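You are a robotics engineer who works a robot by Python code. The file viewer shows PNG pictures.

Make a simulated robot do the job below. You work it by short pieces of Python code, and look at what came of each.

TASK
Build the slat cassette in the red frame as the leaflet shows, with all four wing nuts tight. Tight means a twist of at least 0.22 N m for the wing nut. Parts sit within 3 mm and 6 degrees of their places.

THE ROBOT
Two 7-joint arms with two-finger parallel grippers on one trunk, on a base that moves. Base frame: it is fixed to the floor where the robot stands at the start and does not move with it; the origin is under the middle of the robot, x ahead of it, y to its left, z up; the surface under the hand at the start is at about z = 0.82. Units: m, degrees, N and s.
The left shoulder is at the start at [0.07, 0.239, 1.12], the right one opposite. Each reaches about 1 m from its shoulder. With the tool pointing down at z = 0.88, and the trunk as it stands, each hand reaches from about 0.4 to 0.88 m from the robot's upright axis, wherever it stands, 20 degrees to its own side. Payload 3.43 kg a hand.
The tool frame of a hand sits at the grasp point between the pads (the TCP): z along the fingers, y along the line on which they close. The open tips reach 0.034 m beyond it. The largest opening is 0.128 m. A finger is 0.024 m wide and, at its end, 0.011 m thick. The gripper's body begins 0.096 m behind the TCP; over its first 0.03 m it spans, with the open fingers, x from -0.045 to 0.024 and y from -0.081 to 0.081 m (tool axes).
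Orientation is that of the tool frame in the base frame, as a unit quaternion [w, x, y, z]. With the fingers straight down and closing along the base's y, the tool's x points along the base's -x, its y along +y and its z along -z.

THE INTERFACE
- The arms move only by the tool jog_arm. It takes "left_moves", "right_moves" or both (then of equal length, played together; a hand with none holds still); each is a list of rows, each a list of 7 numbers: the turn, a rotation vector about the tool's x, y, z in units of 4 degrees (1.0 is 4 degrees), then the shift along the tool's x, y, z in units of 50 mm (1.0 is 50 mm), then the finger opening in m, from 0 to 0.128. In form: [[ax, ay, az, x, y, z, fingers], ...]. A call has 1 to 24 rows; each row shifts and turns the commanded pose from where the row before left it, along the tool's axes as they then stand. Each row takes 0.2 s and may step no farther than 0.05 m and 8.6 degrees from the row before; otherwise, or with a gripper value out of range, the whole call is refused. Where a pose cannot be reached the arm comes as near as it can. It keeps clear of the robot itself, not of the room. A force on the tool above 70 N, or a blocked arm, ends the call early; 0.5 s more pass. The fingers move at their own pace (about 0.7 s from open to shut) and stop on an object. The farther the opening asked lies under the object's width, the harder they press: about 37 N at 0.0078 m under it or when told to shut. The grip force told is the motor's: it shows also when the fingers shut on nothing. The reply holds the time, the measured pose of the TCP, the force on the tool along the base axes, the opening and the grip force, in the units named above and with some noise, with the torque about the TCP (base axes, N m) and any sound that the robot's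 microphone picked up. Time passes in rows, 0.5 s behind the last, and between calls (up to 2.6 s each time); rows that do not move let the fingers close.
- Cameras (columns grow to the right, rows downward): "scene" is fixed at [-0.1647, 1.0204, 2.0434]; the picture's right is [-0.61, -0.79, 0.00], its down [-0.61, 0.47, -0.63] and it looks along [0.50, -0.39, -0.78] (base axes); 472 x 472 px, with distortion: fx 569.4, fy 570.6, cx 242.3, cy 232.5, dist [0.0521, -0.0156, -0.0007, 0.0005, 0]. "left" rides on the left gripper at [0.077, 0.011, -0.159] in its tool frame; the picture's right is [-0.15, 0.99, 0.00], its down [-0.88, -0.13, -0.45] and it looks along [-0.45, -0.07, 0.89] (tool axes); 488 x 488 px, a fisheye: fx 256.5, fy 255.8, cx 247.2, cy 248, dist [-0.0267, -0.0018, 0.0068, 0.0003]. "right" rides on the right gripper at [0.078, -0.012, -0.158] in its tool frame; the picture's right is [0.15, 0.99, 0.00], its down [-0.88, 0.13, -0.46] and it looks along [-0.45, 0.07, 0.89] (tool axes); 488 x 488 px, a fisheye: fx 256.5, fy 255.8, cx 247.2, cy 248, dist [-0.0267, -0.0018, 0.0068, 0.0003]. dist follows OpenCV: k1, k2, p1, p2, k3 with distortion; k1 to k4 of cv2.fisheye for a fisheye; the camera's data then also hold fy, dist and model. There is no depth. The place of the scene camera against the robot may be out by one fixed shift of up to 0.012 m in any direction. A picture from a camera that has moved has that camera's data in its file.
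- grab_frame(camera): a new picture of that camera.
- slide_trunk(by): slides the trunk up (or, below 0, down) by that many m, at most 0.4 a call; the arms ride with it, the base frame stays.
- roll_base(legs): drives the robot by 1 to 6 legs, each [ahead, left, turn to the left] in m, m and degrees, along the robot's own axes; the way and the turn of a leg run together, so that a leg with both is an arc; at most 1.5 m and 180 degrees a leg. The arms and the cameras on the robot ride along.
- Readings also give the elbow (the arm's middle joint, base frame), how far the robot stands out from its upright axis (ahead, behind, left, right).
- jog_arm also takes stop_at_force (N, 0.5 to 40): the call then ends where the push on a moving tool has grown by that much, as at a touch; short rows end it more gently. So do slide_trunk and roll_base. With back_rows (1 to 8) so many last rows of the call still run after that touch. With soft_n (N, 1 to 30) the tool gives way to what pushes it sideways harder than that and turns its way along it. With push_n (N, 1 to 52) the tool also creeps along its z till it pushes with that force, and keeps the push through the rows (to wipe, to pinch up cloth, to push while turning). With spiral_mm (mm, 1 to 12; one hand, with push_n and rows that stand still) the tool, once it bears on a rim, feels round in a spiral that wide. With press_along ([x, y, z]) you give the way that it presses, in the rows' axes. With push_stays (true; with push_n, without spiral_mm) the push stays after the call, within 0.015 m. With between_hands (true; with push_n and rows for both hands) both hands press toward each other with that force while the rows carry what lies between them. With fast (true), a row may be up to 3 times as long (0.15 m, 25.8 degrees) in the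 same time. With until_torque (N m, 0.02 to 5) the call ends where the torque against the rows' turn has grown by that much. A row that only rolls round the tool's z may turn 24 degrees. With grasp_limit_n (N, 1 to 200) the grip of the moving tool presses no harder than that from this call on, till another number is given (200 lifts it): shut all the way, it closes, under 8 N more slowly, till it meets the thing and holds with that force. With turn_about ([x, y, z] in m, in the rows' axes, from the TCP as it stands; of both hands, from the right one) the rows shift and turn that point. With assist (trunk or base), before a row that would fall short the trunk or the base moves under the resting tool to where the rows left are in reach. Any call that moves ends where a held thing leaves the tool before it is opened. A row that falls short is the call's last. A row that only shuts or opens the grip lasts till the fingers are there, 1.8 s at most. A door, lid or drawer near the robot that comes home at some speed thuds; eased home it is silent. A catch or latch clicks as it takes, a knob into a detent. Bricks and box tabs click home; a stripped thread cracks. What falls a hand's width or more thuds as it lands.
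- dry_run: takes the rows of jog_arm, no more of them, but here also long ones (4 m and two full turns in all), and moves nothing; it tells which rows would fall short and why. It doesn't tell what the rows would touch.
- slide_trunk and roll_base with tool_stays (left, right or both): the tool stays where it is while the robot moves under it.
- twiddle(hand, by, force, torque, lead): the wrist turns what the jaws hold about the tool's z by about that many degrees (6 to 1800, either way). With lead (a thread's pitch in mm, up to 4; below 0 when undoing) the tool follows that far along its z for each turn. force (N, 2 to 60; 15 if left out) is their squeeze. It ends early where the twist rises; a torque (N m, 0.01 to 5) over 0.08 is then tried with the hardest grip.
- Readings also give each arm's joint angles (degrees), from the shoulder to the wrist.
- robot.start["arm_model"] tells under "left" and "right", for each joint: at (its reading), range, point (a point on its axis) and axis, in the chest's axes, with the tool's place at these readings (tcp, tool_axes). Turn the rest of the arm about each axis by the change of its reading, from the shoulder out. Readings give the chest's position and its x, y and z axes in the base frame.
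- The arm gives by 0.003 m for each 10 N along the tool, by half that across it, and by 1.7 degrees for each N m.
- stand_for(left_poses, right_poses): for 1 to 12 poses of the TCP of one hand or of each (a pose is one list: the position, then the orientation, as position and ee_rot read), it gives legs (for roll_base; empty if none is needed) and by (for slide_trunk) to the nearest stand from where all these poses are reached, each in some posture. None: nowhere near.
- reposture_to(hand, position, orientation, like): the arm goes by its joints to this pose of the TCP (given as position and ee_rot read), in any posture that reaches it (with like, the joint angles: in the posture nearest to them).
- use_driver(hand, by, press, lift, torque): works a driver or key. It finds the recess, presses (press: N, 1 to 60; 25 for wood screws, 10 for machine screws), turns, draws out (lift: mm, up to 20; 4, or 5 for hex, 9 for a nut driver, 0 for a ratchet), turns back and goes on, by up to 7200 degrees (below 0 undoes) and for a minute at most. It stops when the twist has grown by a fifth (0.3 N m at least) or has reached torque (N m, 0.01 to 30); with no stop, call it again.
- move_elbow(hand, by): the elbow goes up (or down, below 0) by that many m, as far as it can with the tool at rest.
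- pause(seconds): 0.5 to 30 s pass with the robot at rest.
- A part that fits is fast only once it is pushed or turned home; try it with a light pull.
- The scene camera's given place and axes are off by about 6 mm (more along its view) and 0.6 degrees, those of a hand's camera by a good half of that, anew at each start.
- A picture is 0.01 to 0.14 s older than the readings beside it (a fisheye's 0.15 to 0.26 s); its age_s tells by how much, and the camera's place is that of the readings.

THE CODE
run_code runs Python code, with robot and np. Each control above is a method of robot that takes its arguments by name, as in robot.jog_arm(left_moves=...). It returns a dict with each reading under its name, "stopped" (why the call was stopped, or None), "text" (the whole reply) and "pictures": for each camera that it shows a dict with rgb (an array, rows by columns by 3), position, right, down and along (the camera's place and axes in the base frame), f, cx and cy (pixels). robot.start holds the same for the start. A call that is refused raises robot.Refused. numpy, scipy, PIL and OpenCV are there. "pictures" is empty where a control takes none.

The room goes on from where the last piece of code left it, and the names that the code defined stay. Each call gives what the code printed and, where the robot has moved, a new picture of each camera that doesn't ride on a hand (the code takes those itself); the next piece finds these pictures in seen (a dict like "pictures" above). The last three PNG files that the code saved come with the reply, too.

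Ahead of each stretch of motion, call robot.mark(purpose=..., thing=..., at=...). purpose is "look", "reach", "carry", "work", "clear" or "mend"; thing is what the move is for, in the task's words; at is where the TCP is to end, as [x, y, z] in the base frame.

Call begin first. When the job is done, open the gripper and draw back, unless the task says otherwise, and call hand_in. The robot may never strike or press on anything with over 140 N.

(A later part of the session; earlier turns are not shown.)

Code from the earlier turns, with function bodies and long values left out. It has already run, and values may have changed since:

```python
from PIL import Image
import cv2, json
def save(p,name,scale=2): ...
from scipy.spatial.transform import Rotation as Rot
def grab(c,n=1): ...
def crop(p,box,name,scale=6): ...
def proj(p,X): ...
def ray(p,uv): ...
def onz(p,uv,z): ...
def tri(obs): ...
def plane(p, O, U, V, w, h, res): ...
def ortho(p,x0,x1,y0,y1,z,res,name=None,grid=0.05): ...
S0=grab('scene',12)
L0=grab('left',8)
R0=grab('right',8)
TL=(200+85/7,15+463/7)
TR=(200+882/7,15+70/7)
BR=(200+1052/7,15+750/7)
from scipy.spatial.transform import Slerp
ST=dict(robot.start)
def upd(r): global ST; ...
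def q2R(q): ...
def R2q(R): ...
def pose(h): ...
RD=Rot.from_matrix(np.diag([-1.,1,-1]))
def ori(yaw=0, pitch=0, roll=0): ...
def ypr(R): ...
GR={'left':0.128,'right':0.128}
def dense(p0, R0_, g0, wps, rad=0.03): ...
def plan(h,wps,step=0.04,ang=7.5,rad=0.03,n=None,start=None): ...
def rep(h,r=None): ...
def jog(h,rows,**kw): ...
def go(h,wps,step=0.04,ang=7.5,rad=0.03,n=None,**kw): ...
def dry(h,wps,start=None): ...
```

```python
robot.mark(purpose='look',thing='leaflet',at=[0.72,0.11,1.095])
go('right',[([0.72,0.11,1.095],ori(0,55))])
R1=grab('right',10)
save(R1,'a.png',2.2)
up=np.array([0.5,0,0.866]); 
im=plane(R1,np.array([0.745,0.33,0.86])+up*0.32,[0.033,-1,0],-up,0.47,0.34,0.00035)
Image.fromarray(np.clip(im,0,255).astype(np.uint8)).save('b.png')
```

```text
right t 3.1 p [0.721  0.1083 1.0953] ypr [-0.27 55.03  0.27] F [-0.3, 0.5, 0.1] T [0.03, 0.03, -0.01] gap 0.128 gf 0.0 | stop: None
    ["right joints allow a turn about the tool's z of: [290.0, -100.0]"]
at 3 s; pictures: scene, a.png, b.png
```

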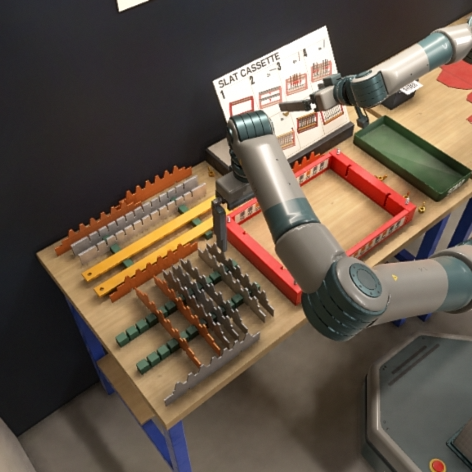

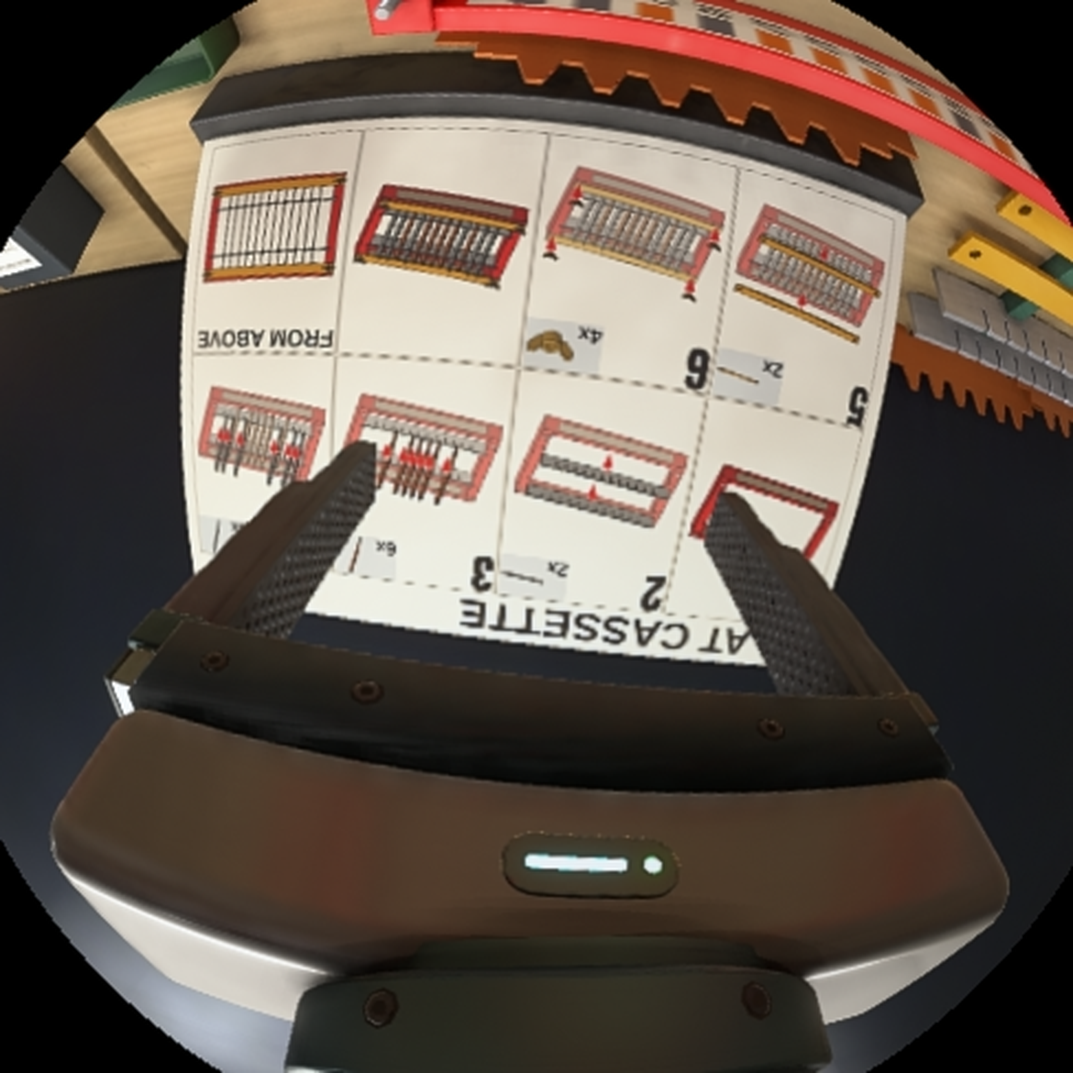

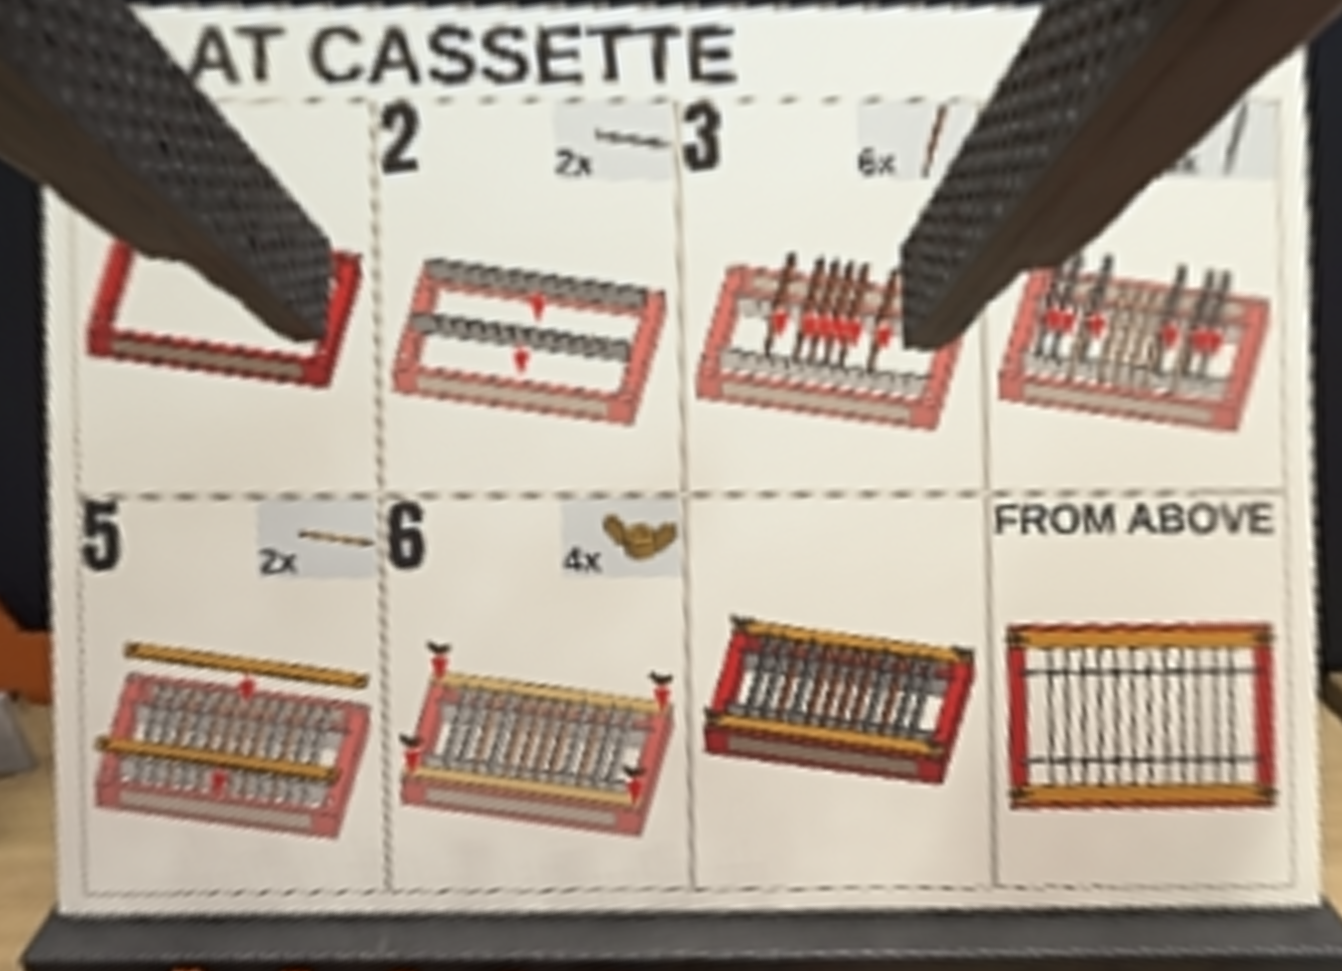

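```python
def sv(im,name): Image.fromarray(np.clip(im,0,255).astype(np.uint8)).save(name)
U=np.array([0.033,-1,0]);U/=np.linalg.norm(U)
ims=[plane(p,[0.657,0.43,0.90],U,[0,0,-1],0.44,0.09,0.00035) for p in (R0,R1,L0,S0)]
sv(np.vstack(ims),'a.png')
ims=[plane(p,[0.70,0.34,0.91],U,[0,0,-1],0.36,0.1,0.0003) for p in (R0,R1,S0)]
sv(np.vstack(ims),'b.png')
crop(R1,(85,60,340,240),'c.png',5)
```

```text
at 3 s; pictures: a.png, b.png, c.png
```

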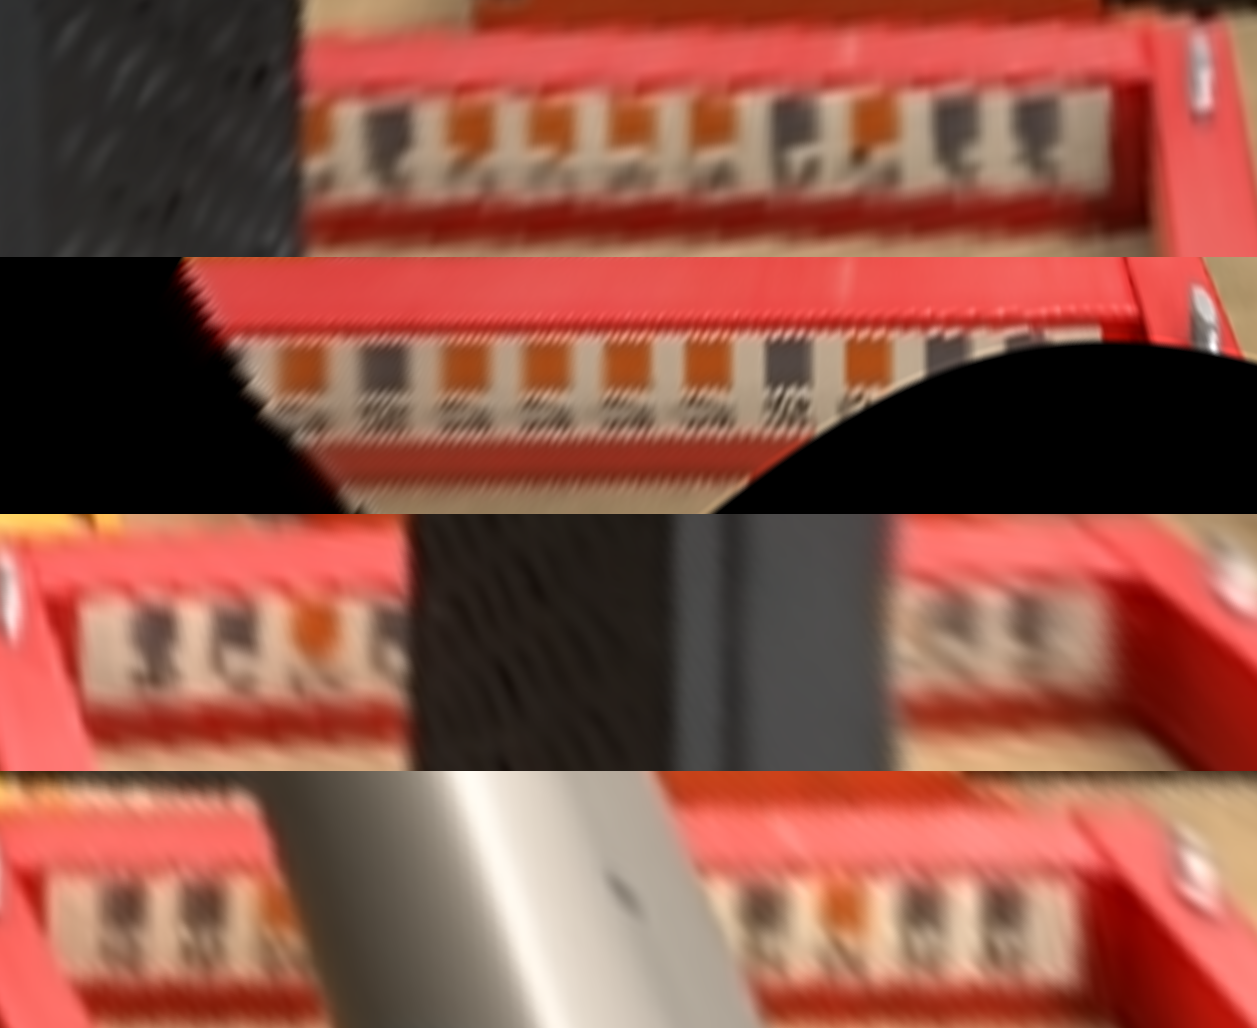

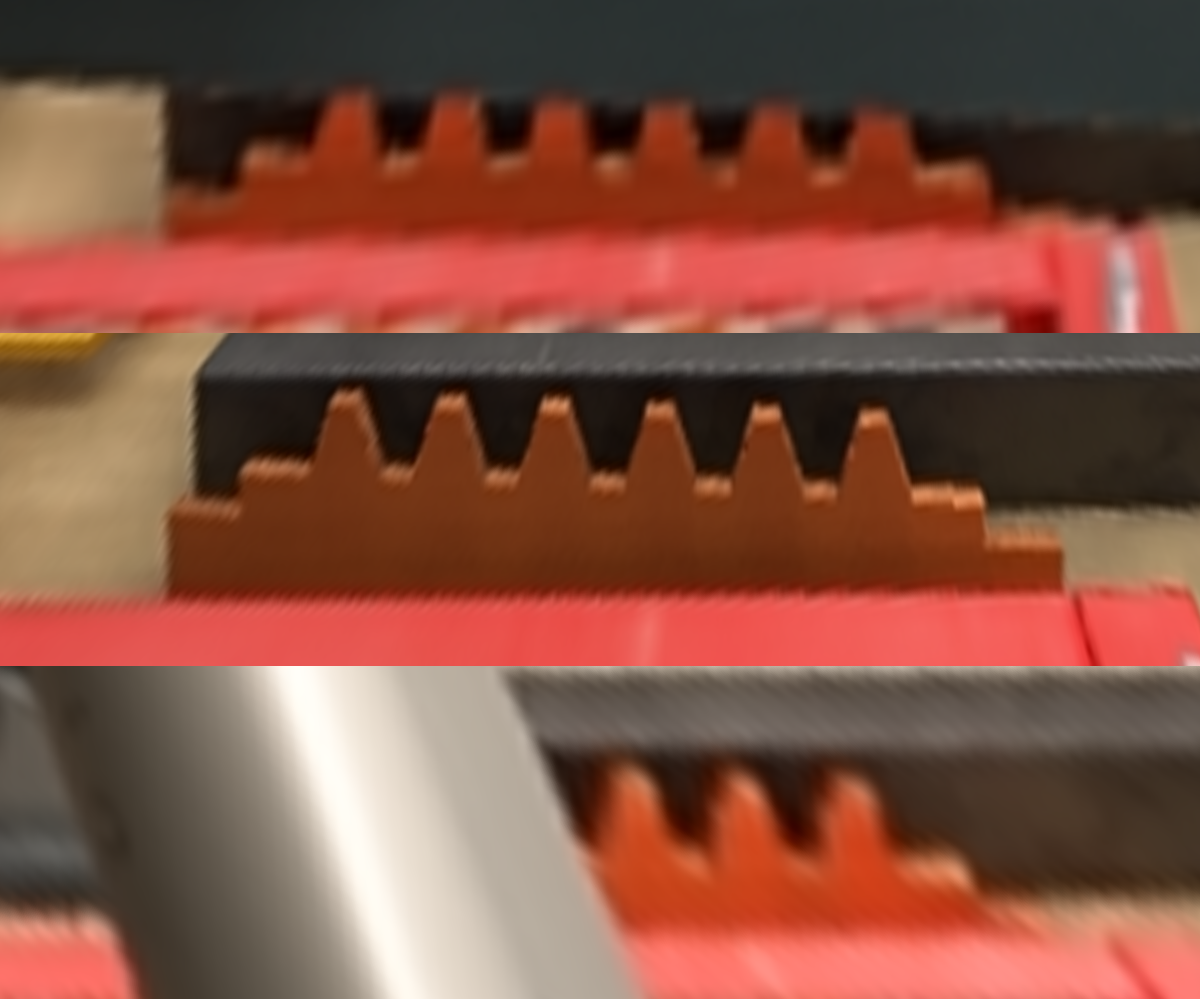

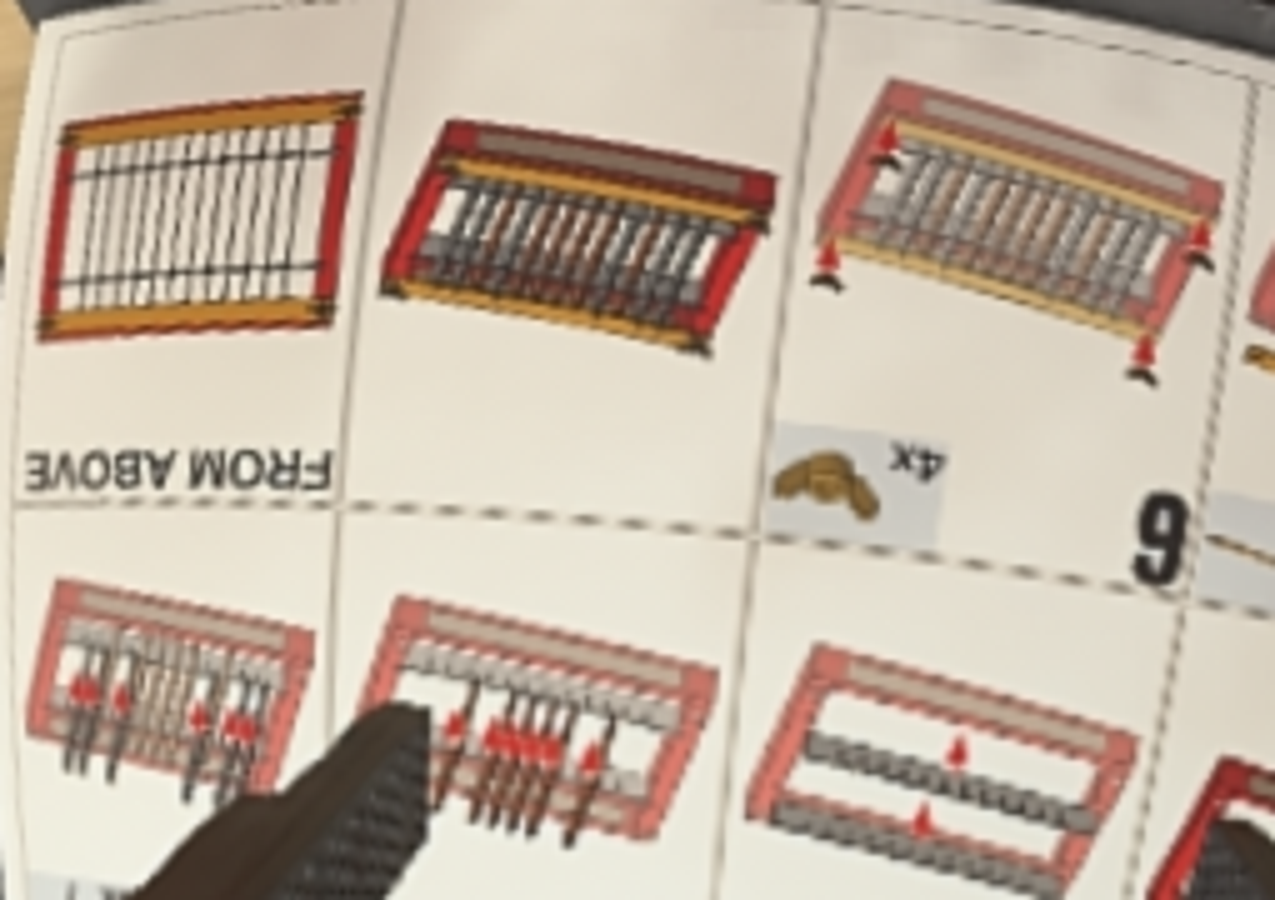

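```python
def PQ(p,yaw,pitch=0): return [float(v) for v in p]+R2q(ori(yaw,pitch))
for yw in (-88,92):
    LP=[PQ([0.85,0.61,0.875],yw),PQ([0.865,0.72,0.875],yw),PQ([0.865,0.72,0.99],yw),PQ([0.45,0.2,0.88],yw),PQ([0.6,0.2,0.88],yw),PQ([0.34,0.7,0.875],yw),PQ([0.5,0.75,0.875],2),PQ([0.525,0.05,0.89],2),PQ([0.525,0.05,0.99],2),PQ([0.39,0.2,0.9],yw),PQ([0.87,0.345,0.85],yw)]
    r=robot.stand_for(left_poses=LP); print(yw,r['text'])
    r=robot.stand_for(left_poses=LP,right_poses=[PQ([0.385,-0.06,0.85],0),PQ([0.66,0.0,0.92],0),PQ([0.4,0.0,0.92],0),PQ([0.70,0.15,0.88],90)]); print(yw,r['text'])
print(ST['text'])
```

```text
-88 legs: [[0.225, 0.3, 0.0], [0.0, 0.0, -30.0]]
by: 0.2
-88 legs: [[0.225, 0.225, 0.0], [0.0, 0.0, -15.0]]
by: 0.3
92 legs: [[0.225, 0.3, 0.0], [0.0, 0.0, -30.0]]
by: 0.2
92 legs: [[0.225, 0.225, 0.0], [0.0, 0.0, -15.0]]
by: 0.3
time: 3.1
left_position: [0.4274, 0.5378, 1.1515]
left_ee_rot: [0.0, 0.001, 1.0, 0.0]
left_force: [0.7, 0.4, -0.4]
left_wrist_torque: [0.0, -0.02, 0.02]
left_finger_gap: 0.1279
left_grip_force: 0.1
left_joint angles: [0.8, 118.9, 14.2, 102.5, 121.6, -96.7, 17.9]
left_elbow: [0.0995, 0.6102, 1.3333]
right_position: [0.721, 0.1083, 1.0953]
right_ee_rot: [0.462, 0.001, 0.887, 0.001]
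right_force: [-0.3, 0.5, 0.1]
right_wrist_torque: [0.03, 0.03, -0.01]
right_finger_gap: 0.128
right_grip_force: 0.0
right_joint angles: [109.4, 2.8, -96.6, 92.2, -126.3, 84.4, -86.2]
right_elbow: [0.4786, -0.2299, 1.2574]
right joints allow a turn about the tool's z of: [290.0, -100.0]
trunk travel left (down, up): [-0.6, 0.34]
robot x, y, heading: [-0.0012, 0.0017, 0.1]
stands out: [0.755, 0.299, 0.696, 0.305]
chest position: [0.0034, 0.0026, 1.1187]
chest axes: [[1.0, 0.0, -0.0034], [0.0, 1.0, -0.0022], [0.0034, 0.0022, 1.0]]
at 3 s; pictures: scene
```

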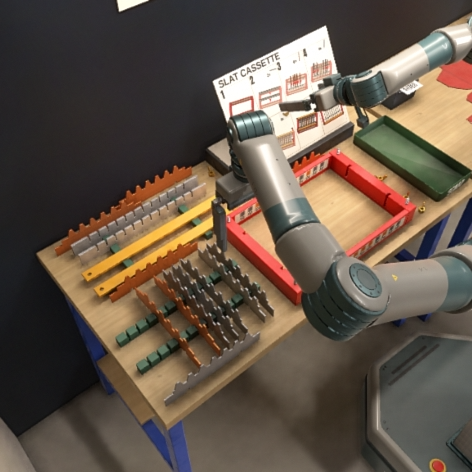

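```python
from scipy.optimize import least_squares
AM=robot.start['arm_model']
def fk(h,q,full=False):
    m=AM[h]; R=np.eye(3);t=np.zeros(3);pts=[]
    for i in range(7):
        a=np.array(m['axis'][i]);a/=np.linalg.norm(a);c=np.array(m['point'][i])
        pts.append(R@c+t)
        Ri=cv2.Rodrigues(a*np.radians(q[i]-m['at'][i]))[0]
        t=t+R@(c-Ri@c);R=R@Ri
    p=R@np.array(m['tcp'])+t; Rt=R@np.array(m['tool_axes']).T
    return (p,Rt,pts) if full else (p,Rt)
p,Rt=fk('right',ST['right_joint angles']); A=np.array(ST['chest axes']).T
print(A@p+ST['chest position'],ST['right_position'],ypr(Rot.from_matrix(A@Rt)))
def ik(h,p,R,chest,hd=0,q0=None,w=0.002):
    C=Rot.from_euler('z',hd,degrees=True); pc=C.inv().apply(np.array(p)-chest); Rc=(C.inv()*R).as_matrix()
    rg=np.array(AM[h]['range']); q0=np.array(q0 if q0 is not None else ST[h+'_joint angles'],float)
    mid=rg.mean(1);hw=(rg[:,1]-rg[:,0])/2
    def f(q):
        a,b=fk(h,q); return np.concatenate([(a-pc)*10,cv2.Rodrigues(b@Rc.T)[0].ravel()*2,w*((q-mid)/hw)**3*5])
    s=least_squares(f,np.clip(q0,rg[:,0]+1,rg[:,1]-1),bounds=(rg[:,0],rg[:,1]),x_scale=50,max_nfev=60)
    return s.x,np.linalg.norm(s.fun[:3])/10,np.min(hw-np.abs(s.x-mid))
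for h in AM:
    pts=np.array(AM[h]['point']); print(h,np.linalg.norm(pts[3]-pts[1]),np.linalg.norm(pts[5]-pts[3]),np.linalg.norm(pts[5]-AM[h]['tcp']))
T=[([0.85,0.61,0.875],-88),([0.865,0.72,0.875],-88),([0.865,0.72,0.99],-88),([0.45,0.2,0.88],-88),([0.6,0.2,0.88],-88),([0.34,0.7,0.875],-88),([0.5,0.75,0.875],2),([0.5,0.5,0.875],2),([0.525,0.05,0.89],2),([0.525,0.05,0.99],2),([0.39,0.2,0.9],-88),([0.87,0.345,0.85],0)]
for ch in ([0.05,0.3,1.12],[0.08,0.3,1.12],[0.05,0.25,1.2],[0.1,0.22,1.12]):
    print(ch)
    for p,yw in T:
        q,e,mg=ik('left',p,ori(yw),np.array(ch)); print('  ',p,yw,np.round(q),round(e,4),round(mg))
```

```text
[0.71703427 0.10577806 1.09894142] [0.721, 0.1083, 1.0953] [-0.71 55.24  0.5 ]
left 0.4296591788848459 0.33823283400639864 0.23600493638905098
right 0.42972515634996283 0.3381546835399445 0.23600493638905098
[0.05, 0.3, 1.12]
   [0.85, 0.61, 0.875] -88 [-66. 147.  41.  74. 120. -52. -62.] 0.0475 0
   [0.865, 0.72, 0.875] -88 [-66. 147.  32.  63. 131. -53. -78.] 0.0426 0
   [0.865, 0.72, 0.99] -88 [-66. 147.  48.  52. 123. -73. -79.] 0.0273 0
   [0.45, 0.2, 0.88] -88 [-66. 147.  64. 136.  92. -39.  12.] 0.1296 0
   [0.6, 0.2, 0.88] -88 [-66. 147.  62. 122.  96. -38.  -3.] 0.1407 0
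   [0.34, 0.7, 0.875] -88 [-12.  81.  15. 144.  92. -99. -35.] 0.0142 0
   [0.5, 0.75, 0.875] 2 [-34. 116.  15. 121.  99. -61.  42.] 0.0 23
   [0.5, 0.5, 0.875] 2 [-59. 142.  47. 131.  96. -58.  84.] 0.0 5
   [0.525, 0.05, 0.89] 2 [-66. 147.  66. 130.  92. -29.  98.] 0.2397 0
   [0.525, 0.05, 0.99] 2 [-66. 147.  76. 128. 100. -35.  96.] 0.2091 0
   [0.39, 0.2, 0.9] -88 [-66. 147.  68. 142.  93. -41.  18.] 0.1263 0
   [0.87, 0.345, 0.85] 0 [-66. 147.  51.  95. 105. -34.  54.] 0.1567 0
[0.08, 0.3, 1.12]
   [0.85, 0.61, 0.875] -88 [-66. 147.  42.  76. 120. -55. -61.] 0.0336 0
   [0.865, 0.72, 0.875] -88 [-66. 147.  32.  64. 131. -56. -78.] 0.0281 0
   [0.865, 0.72, 0.99] -88 [-66. 147.  48.  52. 123. -77. -79.] 0.0143 0
   [0.45, 0.2, 0.88] -88 [-66. 147.  65. 139.  91. -39.  15.] 0.1308 0
   [0.6, 0.2, 0.88] -88 [-66. 147.  62. 125.  95. -38.  -0.] 0.1363 0
   [0.34, 0.7, 0.875] -88 [ -21.   75.   28.  144.   95. -105.  -38.] 0.0242 0
   [0.5, 0.75, 0.875] 2 [-27. 115.   8. 126.  97. -60.  44.] 0.0 18
   [0.5, 0.5, 0.875] 2 [-58. 142.  47. 136.  93. -58.  90.] 0.0 5
   [0.525, 0.05, 0.89] 2 [-66. 147.  66. 132.  91. -29. 101.] 0.2381 0
   [0.525, 0.05, 0.99] 2 [-66. 147.  77. 130. 100. -36.  98.] 0.2076 0
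   [0.39, 0.2, 0.9] -88 [-66. 147.  69. 144.  93. -41.  20.] 0.1297 0
   [0.87, 0.345, 0.85] 0 [-66. 147.  51.  97. 104. -35.  56.] 0.1421 0
[0.05, 0.25, 1.2]
   [0.85, 0.61, 0.875] -88 [-66. 147.  28.  77. 126. -38. -67.] 0.0664 0
   [0.865, 0.72, 0.875] -88 [-66. 147.  19.  68. 139. -38. -84.] 0.0676 0
   [0.865, 0.72, 0.99] -88 [-66. 147.  31.  55. 135. -59. -86.] 0.0349 0
   [0.45, 0.2, 0.88] -88 [-66. 147.  52. 137.  82. -35.  14.] 0.1294 0
   [0.6, 0.2, 0.88] -88 [-66. 147.  51. 123.  90. -33.  -3.] 0.1411 0
   [0.34, 0.7, 0.875] -88 [  0. 105. -33. 142.  73. -59. -35.] 0.0 2
   [0.5, 0.75, 0.875] 2 [-42. 114.  11. 115.  94. -53.  37.] 0.0 24
   [0.5, 0.5, 0.875] 2 [-64. 140.  36. 129.  84. -50.  84.] 0.0 2
   [0.525, 0.05, 0.89] 2 [-66. 147.  57. 131.  86. -27.  99.] 0.234 0
   [0.525, 0.05, 0.99] 2 [-66. 147.  67. 129.  94. -34.  96.] 0.1934 0
   [0.39, 0.2, 0.9] -88 [-66. 147.  55. 143.  81. -37.  20.] 0.1237 0
   [0.87, 0.345, 0.85] 0 [-66. 147.  42.  96. 104. -28.  52.] 0.1699 0
[0.1, 0.22, 1.12]
   [0.85, 0.61, 0.875] -88 [-66. 147.  35.  68. 128. -59. -72.] 0.0142 0
   [0.865, 0.72, 0.875] -88 [-66. 147.  22.  56. 142. -58. -91.] 0.019 0
   [0.865, 0.72, 0.99] -88 [-66. 147.  38.  42. 132. -80. -91.] 0.0067 0
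   [0.45, 0.2, 0.88] -88 [-66. 147.  64. 142.  91. -47.  17.] 0.0818 0
   [0.6, 0.2, 0.88] -88 [-66. 147.  62. 125.  96. -46.  -1.] 0.0837 0
   [0.34, 0.7, 0.875] -88 [ 76. 110. -83. 144.  90. -83. -54.] 0.005 0
   [0.5, 0.75, 0.875] 2 [ -1. 101. -11. 120.  94. -74.  31.] 0.0 24
   [0.5, 0.5, 0.875] 2 [-49. 131.  34. 140.  92. -56.  79.] 0.0 4
   [0.525, 0.05, 0.89] 2 [-66. 147.  66. 134.  92. -35. 101.] 0.1757 0
   [0.525, 0.05, 0.99] 2 [-66. 147.  78. 131. 102. -43.  99.] 0.1474 0
   [0.39, 0.2, 0.9] -88 [-66. 147.  69. 144. 100. -48.  16.] 0.0855 0
   [0.87, 0.345, 0.85] 0 [-66. 147.  49.  94. 108. -41.  50.] 0.0959 0
at 3 s; pictures: none, as the robot has not moved
```

```python
rng=np.random.default_rng(0)
def sols(h,p,R,chest,hd=0,n=25):
    rg=np.array(AM[h]['range']); out=[]
    for _ in range(n):
        q,e,mg=ik(h,p,R,chest,hd,q0=rg[:,0]+(rg[:,1]-rg[:,0])*rng.uniform(0.1,0.9,7))
        if e<0.001 and not any(np.abs(q-o[0]).max()<15 for o in out): out.append((q,mg))
    return out
ch=np.array([0.08,0.3,1.2])
for q,mg in sols('left',[0.6,0.4,0.95],ori(-45),ch):
    print(np.round(q),round(mg),np.round(fk('left',q,True)[2][3]+ch,2))
```

```text
[  97.   30. -102.  115.  -87.   80. -142.] 29 [0.53 0.73 1.25]
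[ 95.  31. -99. 115.  91. -82.  39.] 29 [0.53 0.73 1.23]
at 3 s; pictures: none, as the robot has not moved
```

```python
qa=[95,31,-99,115,91,-82,39]
T2=T+[([0.85,0.61,0.875],92),([0.45,0.2,0.88],92),([0.34,0.7,0.875],92),([0.655,0.67,0.875],-88)]
for ch,hd in (([0.08,0.3,1.2],0),([0.08,0.25,1.3],0),([0.1,0.25,1.2],-10),([0.12,0.2,1.3],0)):
    print(ch,hd)
    for p,yw in T2:
        q,e,mg=ik('left',p,ori(yw),np.array(ch),hd,qa); print('  ',p,yw,np.round(q),round(e,4),round(mg),np.round(Rot.from_euler('z',hd,degrees=True).apply(fk('left',q,True)[2][3])+ch,2))
```

```text
[0.08, 0.3, 1.2] 0
   [0.85, 0.61, 0.875] -88 [ 84.  29. -93.  54.  89. -82. -63.] 0.0 33 [0.53 0.72 1.16]
   [0.865, 0.72, 0.875] -88 [ 81.  30. -84.  37.  84. -85. -82.] 0.0 30 [0.53 0.73 1.15]
   [0.865, 0.72, 0.99] -88 [ 92.  32. -92.  40.  92. -91. -80.] 0.0 24 [0.53 0.74 1.22]
   [0.45, 0.2, 0.88] -88 [  87.    1. -102.  117.   82.  -81.   29.] 0.0 24 [0.57 0.51 1.18]
   [0.6, 0.2, 0.88] -88 [  87.    4. -100.   94.   87.  -80.    3.] 0.0 27 [0.58 0.53 1.18]
   [0.34, 0.7, 0.875] -88 [  93.   94. -115.  144.   78.  -77.  -37.] 0.0183 0 [0.15 0.97 1.19]
   [0.5, 0.75, 0.875] 2 [  91.   81. -107.  124.   81.  -77.   46.] 0.0 20 [0.24 0.96 1.19]
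   [0.5, 0.5, 0.875] 2 [  84.   48. -100.  134.   77.  -82.   90.] 0.0 10 [0.46 0.83 1.16]
   [0.525, 0.05, 0.89] 2 [ 85. -16. -97.  82.  86. -84. 101.] 0.0 7 [0.55 0.39 1.16]
   [0.525, 0.05, 0.99] 2 [ 99. -16. -95.  83.  99. -83. 101.] 0.0 7 [0.54 0.39 1.26]
   [0.39, 0.2, 0.9] -88 [  90.   -4. -102.  125.   84.  -80.   41.] 0.0 19 [0.57 0.48 1.2 ]
   [0.87, 0.345, 0.85] 0 [ 79.  -2. -84.  29.  80. -84.  31.] 0.0 21 [0.57 0.49 1.13]
   [0.85, 0.61, 0.875] 92 [ 85.  29. -95.  54.  91. -81. 117.] 0.0 34 [0.53 0.72 1.16]
   [0.45, 0.2, 0.88] 92 [ 129.  -23. -141.  115.  140.  -20.  172.] 0.0083 0 [0.46 0.35 1.43]
   [0.34, 0.7, 0.875] 92 [  93.   94. -116.  144.   78.  -77.  143.] 0.0183 0 [0.15 0.97 1.19]
   [0.655, 0.67, 0.875] -88 [  88.   58. -102.  103.   86.  -77.  -42.] 0.0 38 [0.4  0.88 1.19]
[0.08, 0.25, 1.3] 0
   [0.85, 0.61, 0.875] -88 [ 74.  28. -89.  42.  85. -76. -74.] 0.0 39 [0.53 0.66 1.2 ]
   [0.865, 0.72, 0.875] -88 [  75.   22.  -87.   10.   90.  -74. -100.] 0.0049 8 [0.54 0.62 1.2 ]
   [0.865, 0.72, 0.99] -88 [ 82.  30. -80.  27.  82. -86. -91.] 0.0 25 [0.53 0.67 1.25]
   [0.45, 0.2, 0.88] -88 [  75.    8. -107.  118.   68.  -81.   26.] 0.0 26 [0.56 0.51 1.18]
   [0.6, 0.2, 0.88] -88 [  78.    9. -104.   95.   77.  -75.    1.] 0.0 32 [0.56 0.52 1.21]
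   [0.34, 0.7, 0.875] -88 [ 11.  93. -57. 138.  55. -59. -32.] 0.0 6 [0.16 0.92 1.3 ]
   [0.5, 0.75, 0.875] 2 [ 59.  81. -87. 114.  74. -67.  38.] 0.0 30 [0.23 0.9  1.25]
   [0.5, 0.5, 0.875] 2 [ 64.  54. -94. 128.  63. -81.  79.] 0.0 16 [0.4  0.81 1.18]
   [0.525, 0.05, 0.89] 2 [ 73. -10. -99.  87.  73. -83. 101.] 0.0 13 [0.54 0.38 1.17]
   [0.525, 0.05, 0.99] 2 [ 87. -10. -98.  92.  87. -82. 104.] 0.0 13 [0.56 0.38 1.27]
   [0.39, 0.2, 0.9] -88 [  77.    4. -109.  126.   67.  -83.   38.] 0.0 18 [0.56 0.49 1.19]
   [0.87, 0.345, 0.85] 0 [ 71.  -6. -71.  12.  66. -76.  18.] 0.0002 10 [0.55 0.41 1.18]
   [0.85, 0.61, 0.875] 92 [ 75.  28. -91.  42.  87. -75. 106.] 0.0 40 [0.53 0.66 1.2 ]
   [0.45, 0.2, 0.88] 92 [ 113.  -20. -147.  109.  129.  -24.  172.] 0.0182 0 [0.52 0.32 1.43]
   [0.34, 0.7, 0.875] 92 [ 21.  93. -66. 138.  55. -59. 148.] 0.0 6 [0.16 0.92 1.3 ]
   [0.655, 0.67, 0.875] -88 [ 71.  59. -92.  94.  79. -72. -51.] 0.0 43 [0.38 0.84 1.22]
[0.1, 0.25, 1.2] -10
   [0.85, 0.61, 0.875] -88 [ 86.  52. -98.  71.  91. -79. -60.] 0.0 36 [0.54 0.74 1.18]
   [0.865, 0.72, 0.875] -88 [ 81.  55. -89.  55.  90. -82. -77.] 0.0 33 [0.53 0.75 1.16]
   [0.865, 0.72, 0.99] -88 [ 94.  56. -94.  57.  92. -91. -76.] 0.0 24 [0.53 0.76 1.22]
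   [0.45, 0.2, 0.88] -88 [  89.   14. -106.  133.   79.  -78.   42.] 0.0 11 [0.64 0.47 1.19]
   [0.6, 0.2, 0.88] -88 [  88.   22. -102.  112.   84.  -79.   13.] 0.0 32 [0.63 0.53 1.18]
   [0.34, 0.7, 0.875] -88 [  74.  121. -104.  144.   76.  -67.  -54.] 0.0137 0 [0.09 0.88 1.25]
   [0.5, 0.75, 0.875] 2 [ 75. 103. -95. 126.  81. -73.  36.] 0.0 18 [0.22 0.9  1.22]
   [0.5, 0.5, 0.875] 2 [ 77.  70. -96. 144.  74. -83.  87.] 0.0012 0 [0.44 0.83 1.16]
   [0.525, 0.05, 0.89] 2 [  88.    0. -100.  103.   86.  -80.  115.] 0.0 23 [0.62 0.37 1.18]
   [0.525, 0.05, 0.99] 2 [102.   1. -98. 104. 100. -79. 113.] 0.0 24 [0.62 0.37 1.28]
   [0.39, 0.2, 0.9] -88 [  92.    8. -106.  140.   80.  -78.   55.] 0.0 4 [0.63 0.42 1.21]
   [0.87, 0.345, 0.85] 0 [ 82.  27. -93.  64.  87. -80.  47.] 0.0 35 [0.62 0.57 1.14]
   [0.85, 0.61, 0.875] 92 [ 85.  52. -96.  71.  91. -79. 120.] 0.0 36 [0.54 0.74 1.17]
   [0.45, 0.2, 0.88] 92 [ 137.  -23. -147.  128.  147.  -12.  172.] 0.0267 0 [0.46 0.24 1.46]
   [0.34, 0.7, 0.875] 92 [  76.  121. -105.  144.   76.  -68.  126.] 0.0138 0 [0.09 0.88 1.24]
   [0.655, 0.67, 0.875] -88 [  90.   79. -105.  110.   85.  -76.  -47.] 0.0 34 [0.39 0.86 1.19]
[0.12, 0.2, 1.3] 0
   [0.85, 0.61, 0.875] -88 [ 73.  38. -89.  54.  85. -75. -71.] 0.0 40 [0.53 0.67 1.2 ]
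   [0.865, 0.72, 0.875] -88 [ 70.  33. -72.  27.  77. -79. -95.] 0.0 25 [0.54 0.65 1.19]
   [0.865, 0.72, 0.99] -88 [ 82.  41. -85.  42.  86. -85. -87.] 0.0 30 [0.53 0.69 1.26]
   [0.45, 0.2, 0.88] -88 [  74.   13. -109.  128.   63.  -82.   32.] 0.0 16 [0.59 0.5  1.17]
   [0.6, 0.2, 0.88] -88 [  80.   16. -107.  107.   74.  -74.    7.] 0.0 37 [0.6  0.52 1.22]
   [0.34, 0.7, 0.875] -88 [ 19. 102. -73. 136.  53. -46. -37.] 0.0 8 [0.18 0.86 1.36]
   [0.5, 0.75, 0.875] 2 [  78.   88. -110.  113.   76.  -61.   31.] 0.0 31 [0.23 0.86 1.28]
   [0.5, 0.5, 0.875] 2 [ 57.  63. -89. 133.  60. -80.  74.] 0.0 11 [0.37 0.81 1.18]
   [0.525, 0.05, 0.89] 2 [  74.   -4. -101.  101.   72.  -83.  109.] 0.0 19 [0.59 0.38 1.18]
   [0.525, 0.05, 0.99] 2 [  88.   -4. -100.  106.   86.  -80.  113.] 0.0 19 [0.61 0.37 1.28]
   [0.39, 0.2, 0.9] -88 [  76.    7. -112.  137.   63.  -84.   46.] 0.0 7 [0.6  0.46 1.18]
   [0.87, 0.345, 0.85] 0 [ 72.  14. -90.  50.  80. -76.  37.] 0.0 37 [0.59 0.51 1.17]
   [0.85, 0.61, 0.875] 92 [ 74.  38. -91.  54.  86. -74. 109.] 0.0 41 [0.53 0.67 1.21]
   [0.45, 0.2, 0.88] 92 [ 111.  -14. -147.  116.  124.  -24.  172.] 0.0267 0 [0.58 0.31 1.43]
   [0.34, 0.7, 0.875] 92 [ 34. 101. -86. 136.  55. -49. 140.] 0.0 8 [0.16 0.86 1.35]
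   [0.655, 0.67, 0.875] -88 [ 70.  66. -93.  98.  79. -70. -55.] 0.0 45 [0.37 0.82 1.23]
at 3 s; pictures: none, as the robot has not moved
```

```python
S1=grab('scene',6)
p=dict(S1);p['rgb']=255*(p['rgb']/255)**0.6
crop(p,(40,280,260,472),'a.png',5); crop(p,(300,170,472,472),'b.png',4)
for nm,uv in dict(shelfA=(97,361),shelfB=(143,422),legtop=(178,422),legR=(440,225),legRfoot=(398,326)).items():
    print(nm,[np.round(onz(S1,uv,z)[0],2).tolist() for z in (0,0.2,0.3,0.4,0.5,0.6,0.78)])
```

```text
shelfA [[0.99, 0.85, 0.0], [0.88, 0.86, 0.2], [0.82, 0.87, 0.3], [0.76, 0.88, 0.4], [0.71, 0.89, 0.5], [0.65, 0.9, 0.6], [0.55, 0.91, 0.78]]
shelfB [[0.67, 0.83, 0.0], [0.59, 0.85, 0.2], [0.55, 0.86, 0.3], [0.51, 0.87, 0.4], [0.47, 0.88, 0.5], [0.43, 0.88, 0.6], [0.35, 0.9, 0.78]]
legtop [[0.6, 0.73, 0.0], [0.52, 0.76, 0.2], [0.48, 0.77, 0.3], [0.45, 0.79, 0.4], [0.41, 0.8, 0.5], [0.37, 0.81, 0.6], [0.31, 0.84, 0.78]]
legR [[0.63, -0.75, 0.0], [0.55, -0.58, 0.2], [0.51, -0.49, 0.3], [0.47, -0.41, 0.4], [0.43, -0.32, 0.5], [0.4, -0.23, 0.6], [0.33, -0.08, 0.78]]
legRfoot [[0.38, -0.2, 0.0], [0.33, -0.08, 0.2], [0.3, -0.02, 0.3], [0.27, 0.04, 0.4], [0.25, 0.1, 0.5], [0.22, 0.16, 0.6], [0.17, 0.27, 0.78]]
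at 3 s; pictures: a.png, b.png
```

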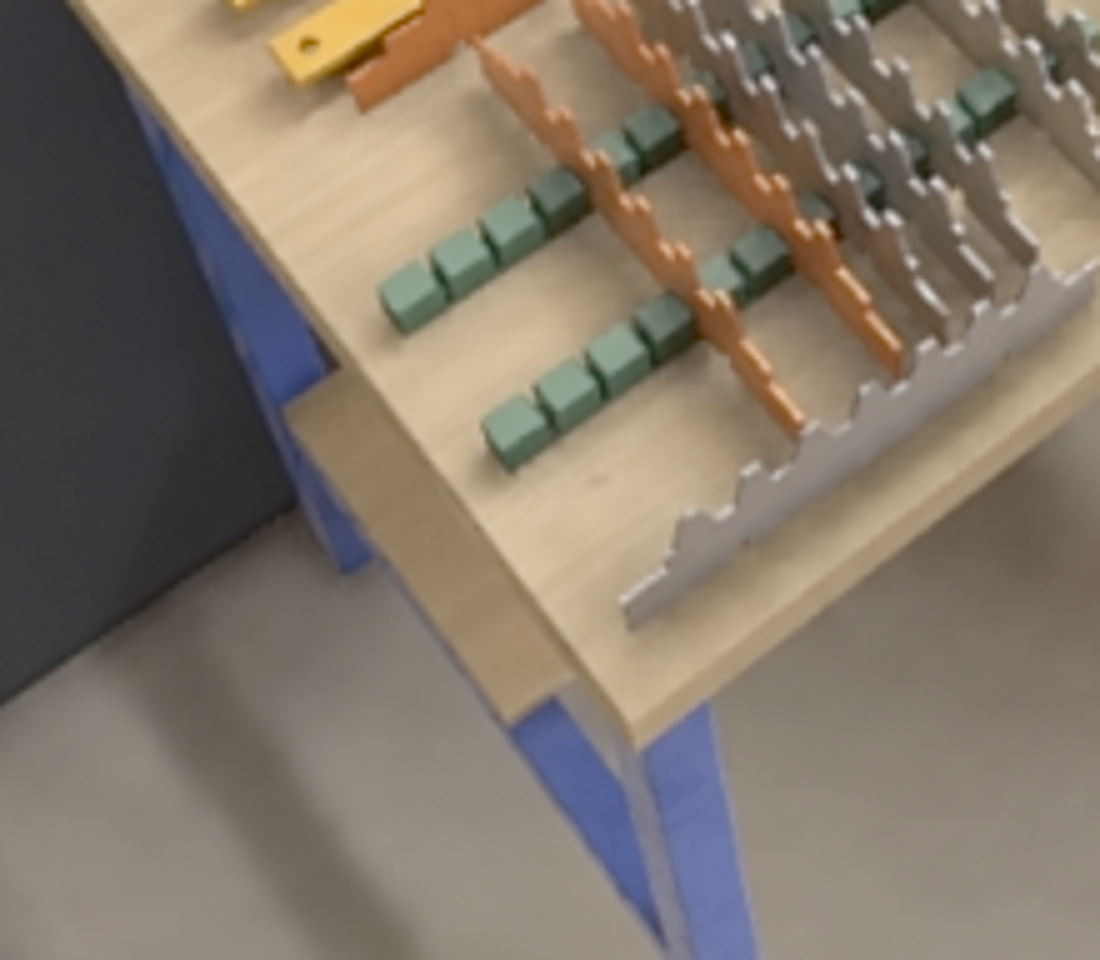

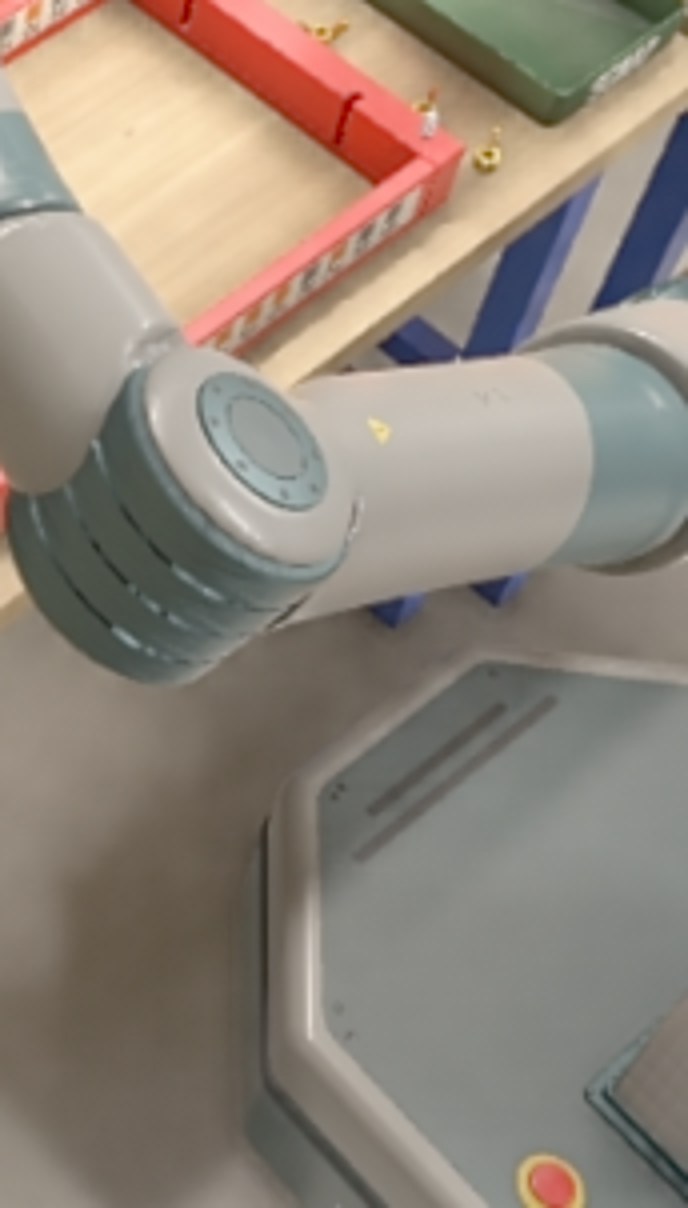

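```python
for ch in ([0.08,0.28,1.25],[0.08,0.27,1.28]):
    for p,yw in [T[1],T[5],T[7],T[8],T[11]]:
        q,e,mg=ik('left',p,ori(yw),np.array(ch),0,qa); print('  ',p,yw,np.round(q),round(e,4),round(mg))
    for p,R in [([0.52,-0.12,1.03],ori(80,15)),([0.39,-0.06,0.86],ori(80)),([0.39,0.41,0.93],ori(0)),([0.66,0.0,0.93],ori(0))]:
        q,e,mg=ik('right',p,R,np.array(ch),0); print('R ',p,np.round(q),round(e,4),round(mg))
q,e,mg=ik('right',[0.52,-0.12,1.03],ori(80,15),np.array([0,0,1.12]),0);print(np.round(q),e,mg)
dry('right',[([0.52,-0.12,1.03],ori(80,15))])
```

```text
[0.865, 0.72, 0.875] -88 [ 76.  27. -76.  27.  78. -82. -89.] 0.0 25
   [0.34, 0.7, 0.875] -88 [ 64.  93. -99. 144.  63. -69. -33.] 0.0047 0
   [0.5, 0.5, 0.875] 2 [ 75.  50. -98. 132.  69. -82.  86.] 0.0 12
   [0.525, 0.05, 0.89] 2 [ 79. -14. -98.  84.  80. -84. 101.] 0.0 9
   [0.87, 0.345, 0.85] 0 [ 75.  -3. -80.  24.  75. -81.  27.] 0.0 20
R  [0.52, -0.12, 1.03] [ 136.   67. -147.  142. -105.   64. -172.] 0.047 0
R  [0.39, -0.06, 0.86] [ 104.   63. -147.  144. -124.   61. -172.] 0.0066 0
R  [0.39, 0.41, 0.93] [  88.   -8. -103.  119.  -98.   79.  -52.] 0.0 15
R  [0.66, 0.0, 0.93] [  87.   48.  -99.  105.  -95.   80. -123.] 0.0 35
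   [0.865, 0.72, 0.875] -88 [ 75.  21. -77.  11.  80. -78. -98.] 0.0003 9
   [0.34, 0.7, 0.875] -88 [ 10.  93. -52. 142.  56. -63. -29.] 0.0 2
   [0.5, 0.5, 0.875] 2 [ 69.  51. -96. 130.  65. -81.  83.] 0.0 14
   [0.525, 0.05, 0.89] 2 [ 75. -12. -98.  84.  76. -84. 101.] 0.0 11
   [0.87, 0.345, 0.85] 0 [ 73.  -5. -75.  16.  69. -78.  22.] 0.0 14
R  [0.52, -0.12, 1.03] [ 131.   66. -147.  141. -109.   61. -172.] 0.0425 0
R  [0.39, -0.06, 0.86] [  94.   64. -141.  143. -129.   62. -172.] 0.0 0
R  [0.39, 0.41, 0.93] [  83.   -9. -104.  116. -102.   81.  -53.] 0.0 14
R  [0.66, 0.0, 0.93] [  84.   47.  -99.  104.  -97.   78. -122.] 0.0 37
[  75.   29.  -45.  118.  -87.  115. -172.] 0.008633123393013555 2.842170943040401e-14
right hand would fall short: row 6 (row 6: joint 7 at its end (1 is at the shoulder); short by 0.017 m and 6.0 degrees; another posture of the arm reaches the last pose; with assist the robot looks for a place from which the rows are in reach)
at 3 s; pictures: scene
```

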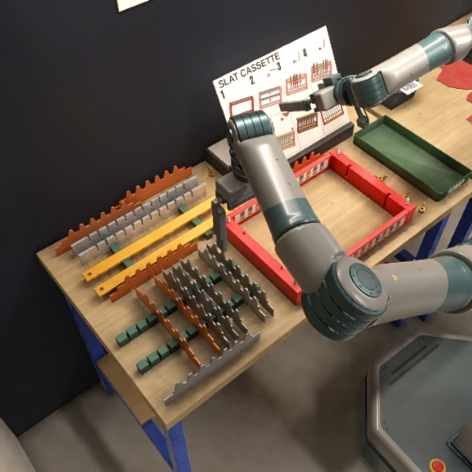

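```python
robot.mark(purpose='clear',thing='leaflet',at=[0.57,-0.17,1.02])
go('right',[([0.57,-0.17,1.02],ori(10,0))])
R2=grab('right',8); save(R2,'a.png',2.2); print(ST['right_joint angles'])
q,e,mg=ik('right',[0.57,-0.17,1.02],ori(10,0),np.array([0.08,0.28,1.12]),0);print(np.round(q),e,mg)
```

```text
right t 5.6 p [ 0.569  -0.1671  1.0198] ypr [ 1.01e+01  1.10e-01 -1.00e-02] F [-0.1, 1.0, -0.2] T [-0.02, 0.01, 0.04] gap 0.128 gf 0.1 | stop: None
    ["right joints allow a turn about the tool's z of: [310.0, -50.0]"]
[105.3, 37.1, -89.3, 106.0, -75.9, 96.0, -120.5]
[ 115.   72.  -99.  111.  -77.  101. -150.] 2.230365642782363e-06 13.924240511235283
at 6 s; pictures: scene, a.png
```

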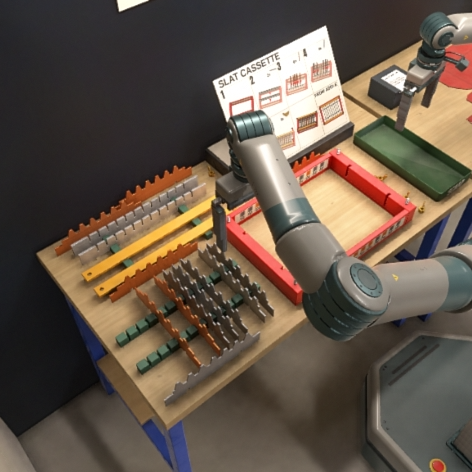

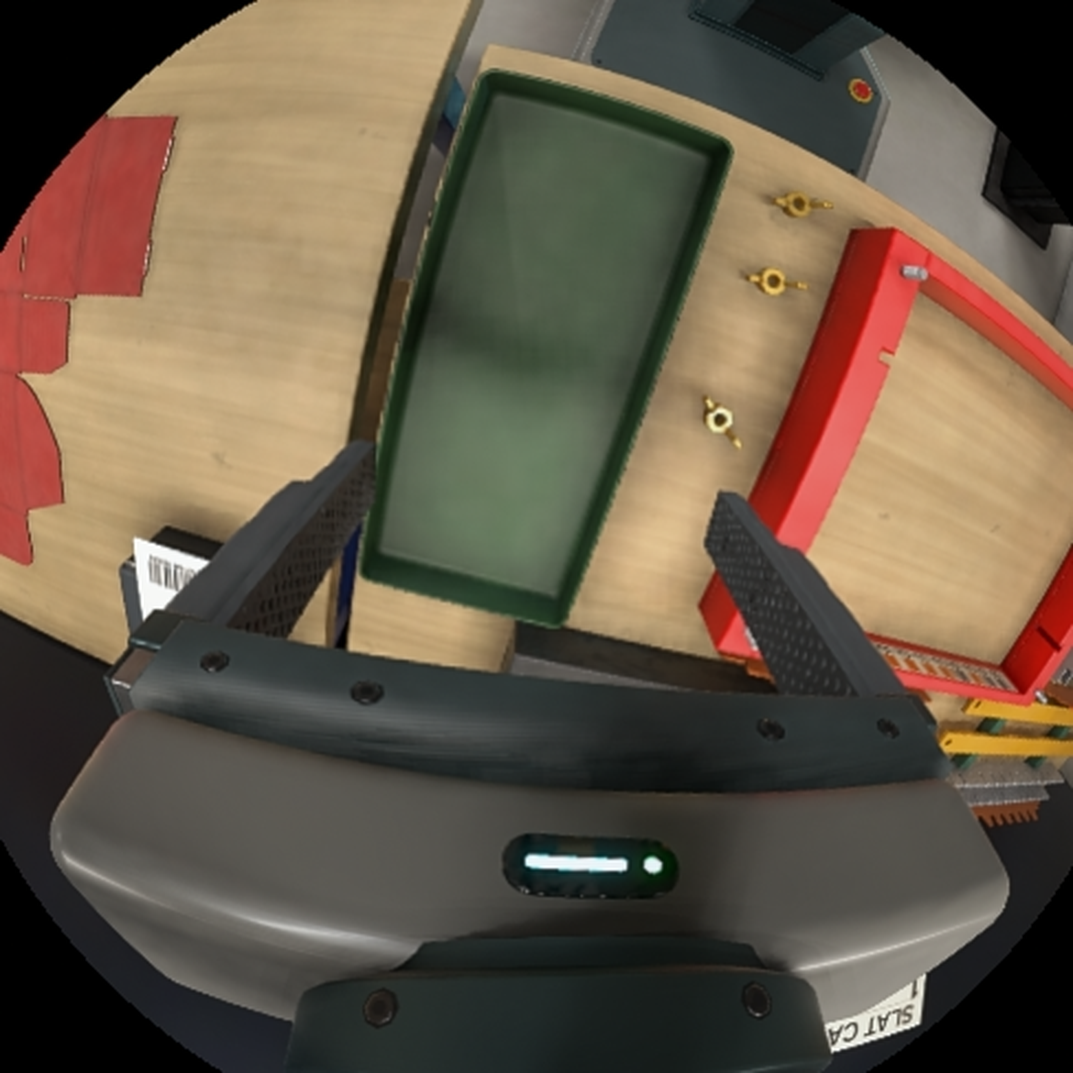

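```python
robot.mark(purpose='reach',thing='comb bar (base to the working stand)',at=[0.507,0.818,1.152])
r=upd(robot.roll_base(legs=[[0.08,0.28,0]],tool_stays='right')); print(r['text'])
L1=grab('left',8); R3=grab('right',6); S2=grab('scene',10); save(L1,'a.png',2.2); save(S2,'b.png',2.2)
```

```text
time: 12.1
left_position: [0.5086, 0.8159, 1.1526]
left_ee_rot: [0.0, 0.002, 1.0, 0.0]
left_force: [-0.5, 0.5, 0.2]
left_wrist_torque: [0.02, 0.01, -0.02]
left_finger_gap: 0.1279
left_grip_force: 0.0
left_joint angles: [0.6, 118.8, 14.2, 102.2, 121.5, -96.7, 17.7]
left_elbow: [0.1821, 0.8881, 1.3342]
right_position: [0.5694, -0.1696, 1.0189]
right_ee_rot: [0.001, -0.088, 0.996, 0.0]
right_force: [0.6, 0.0, -0.5]
right_wrist_torque: [0.0, 0.0, -0.02]
right_finger_gap: 0.128
right_grip_force: 0.0
right_joint angles: [107.4, 72.9, -88.7, 112.6, -78.5, 104.2, -149.0]
right_elbow: [0.2979, -0.3583, 1.1674]
trunk travel left (down, up): [-0.599, 0.341]
robot x, y, heading: [0.0796, 0.2811, -0.3]
stands out: [0.543, 0.299, 0.693, 0.713]
chest position: [0.0825, 0.2801, 1.1191]
chest axes: [[1.0, -0.001, -0.0024], [0.001, 1.0, 0.0], [0.0024, 0.0, 1.0]]
at 12 s; pictures: scene, a.png, b.png
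```

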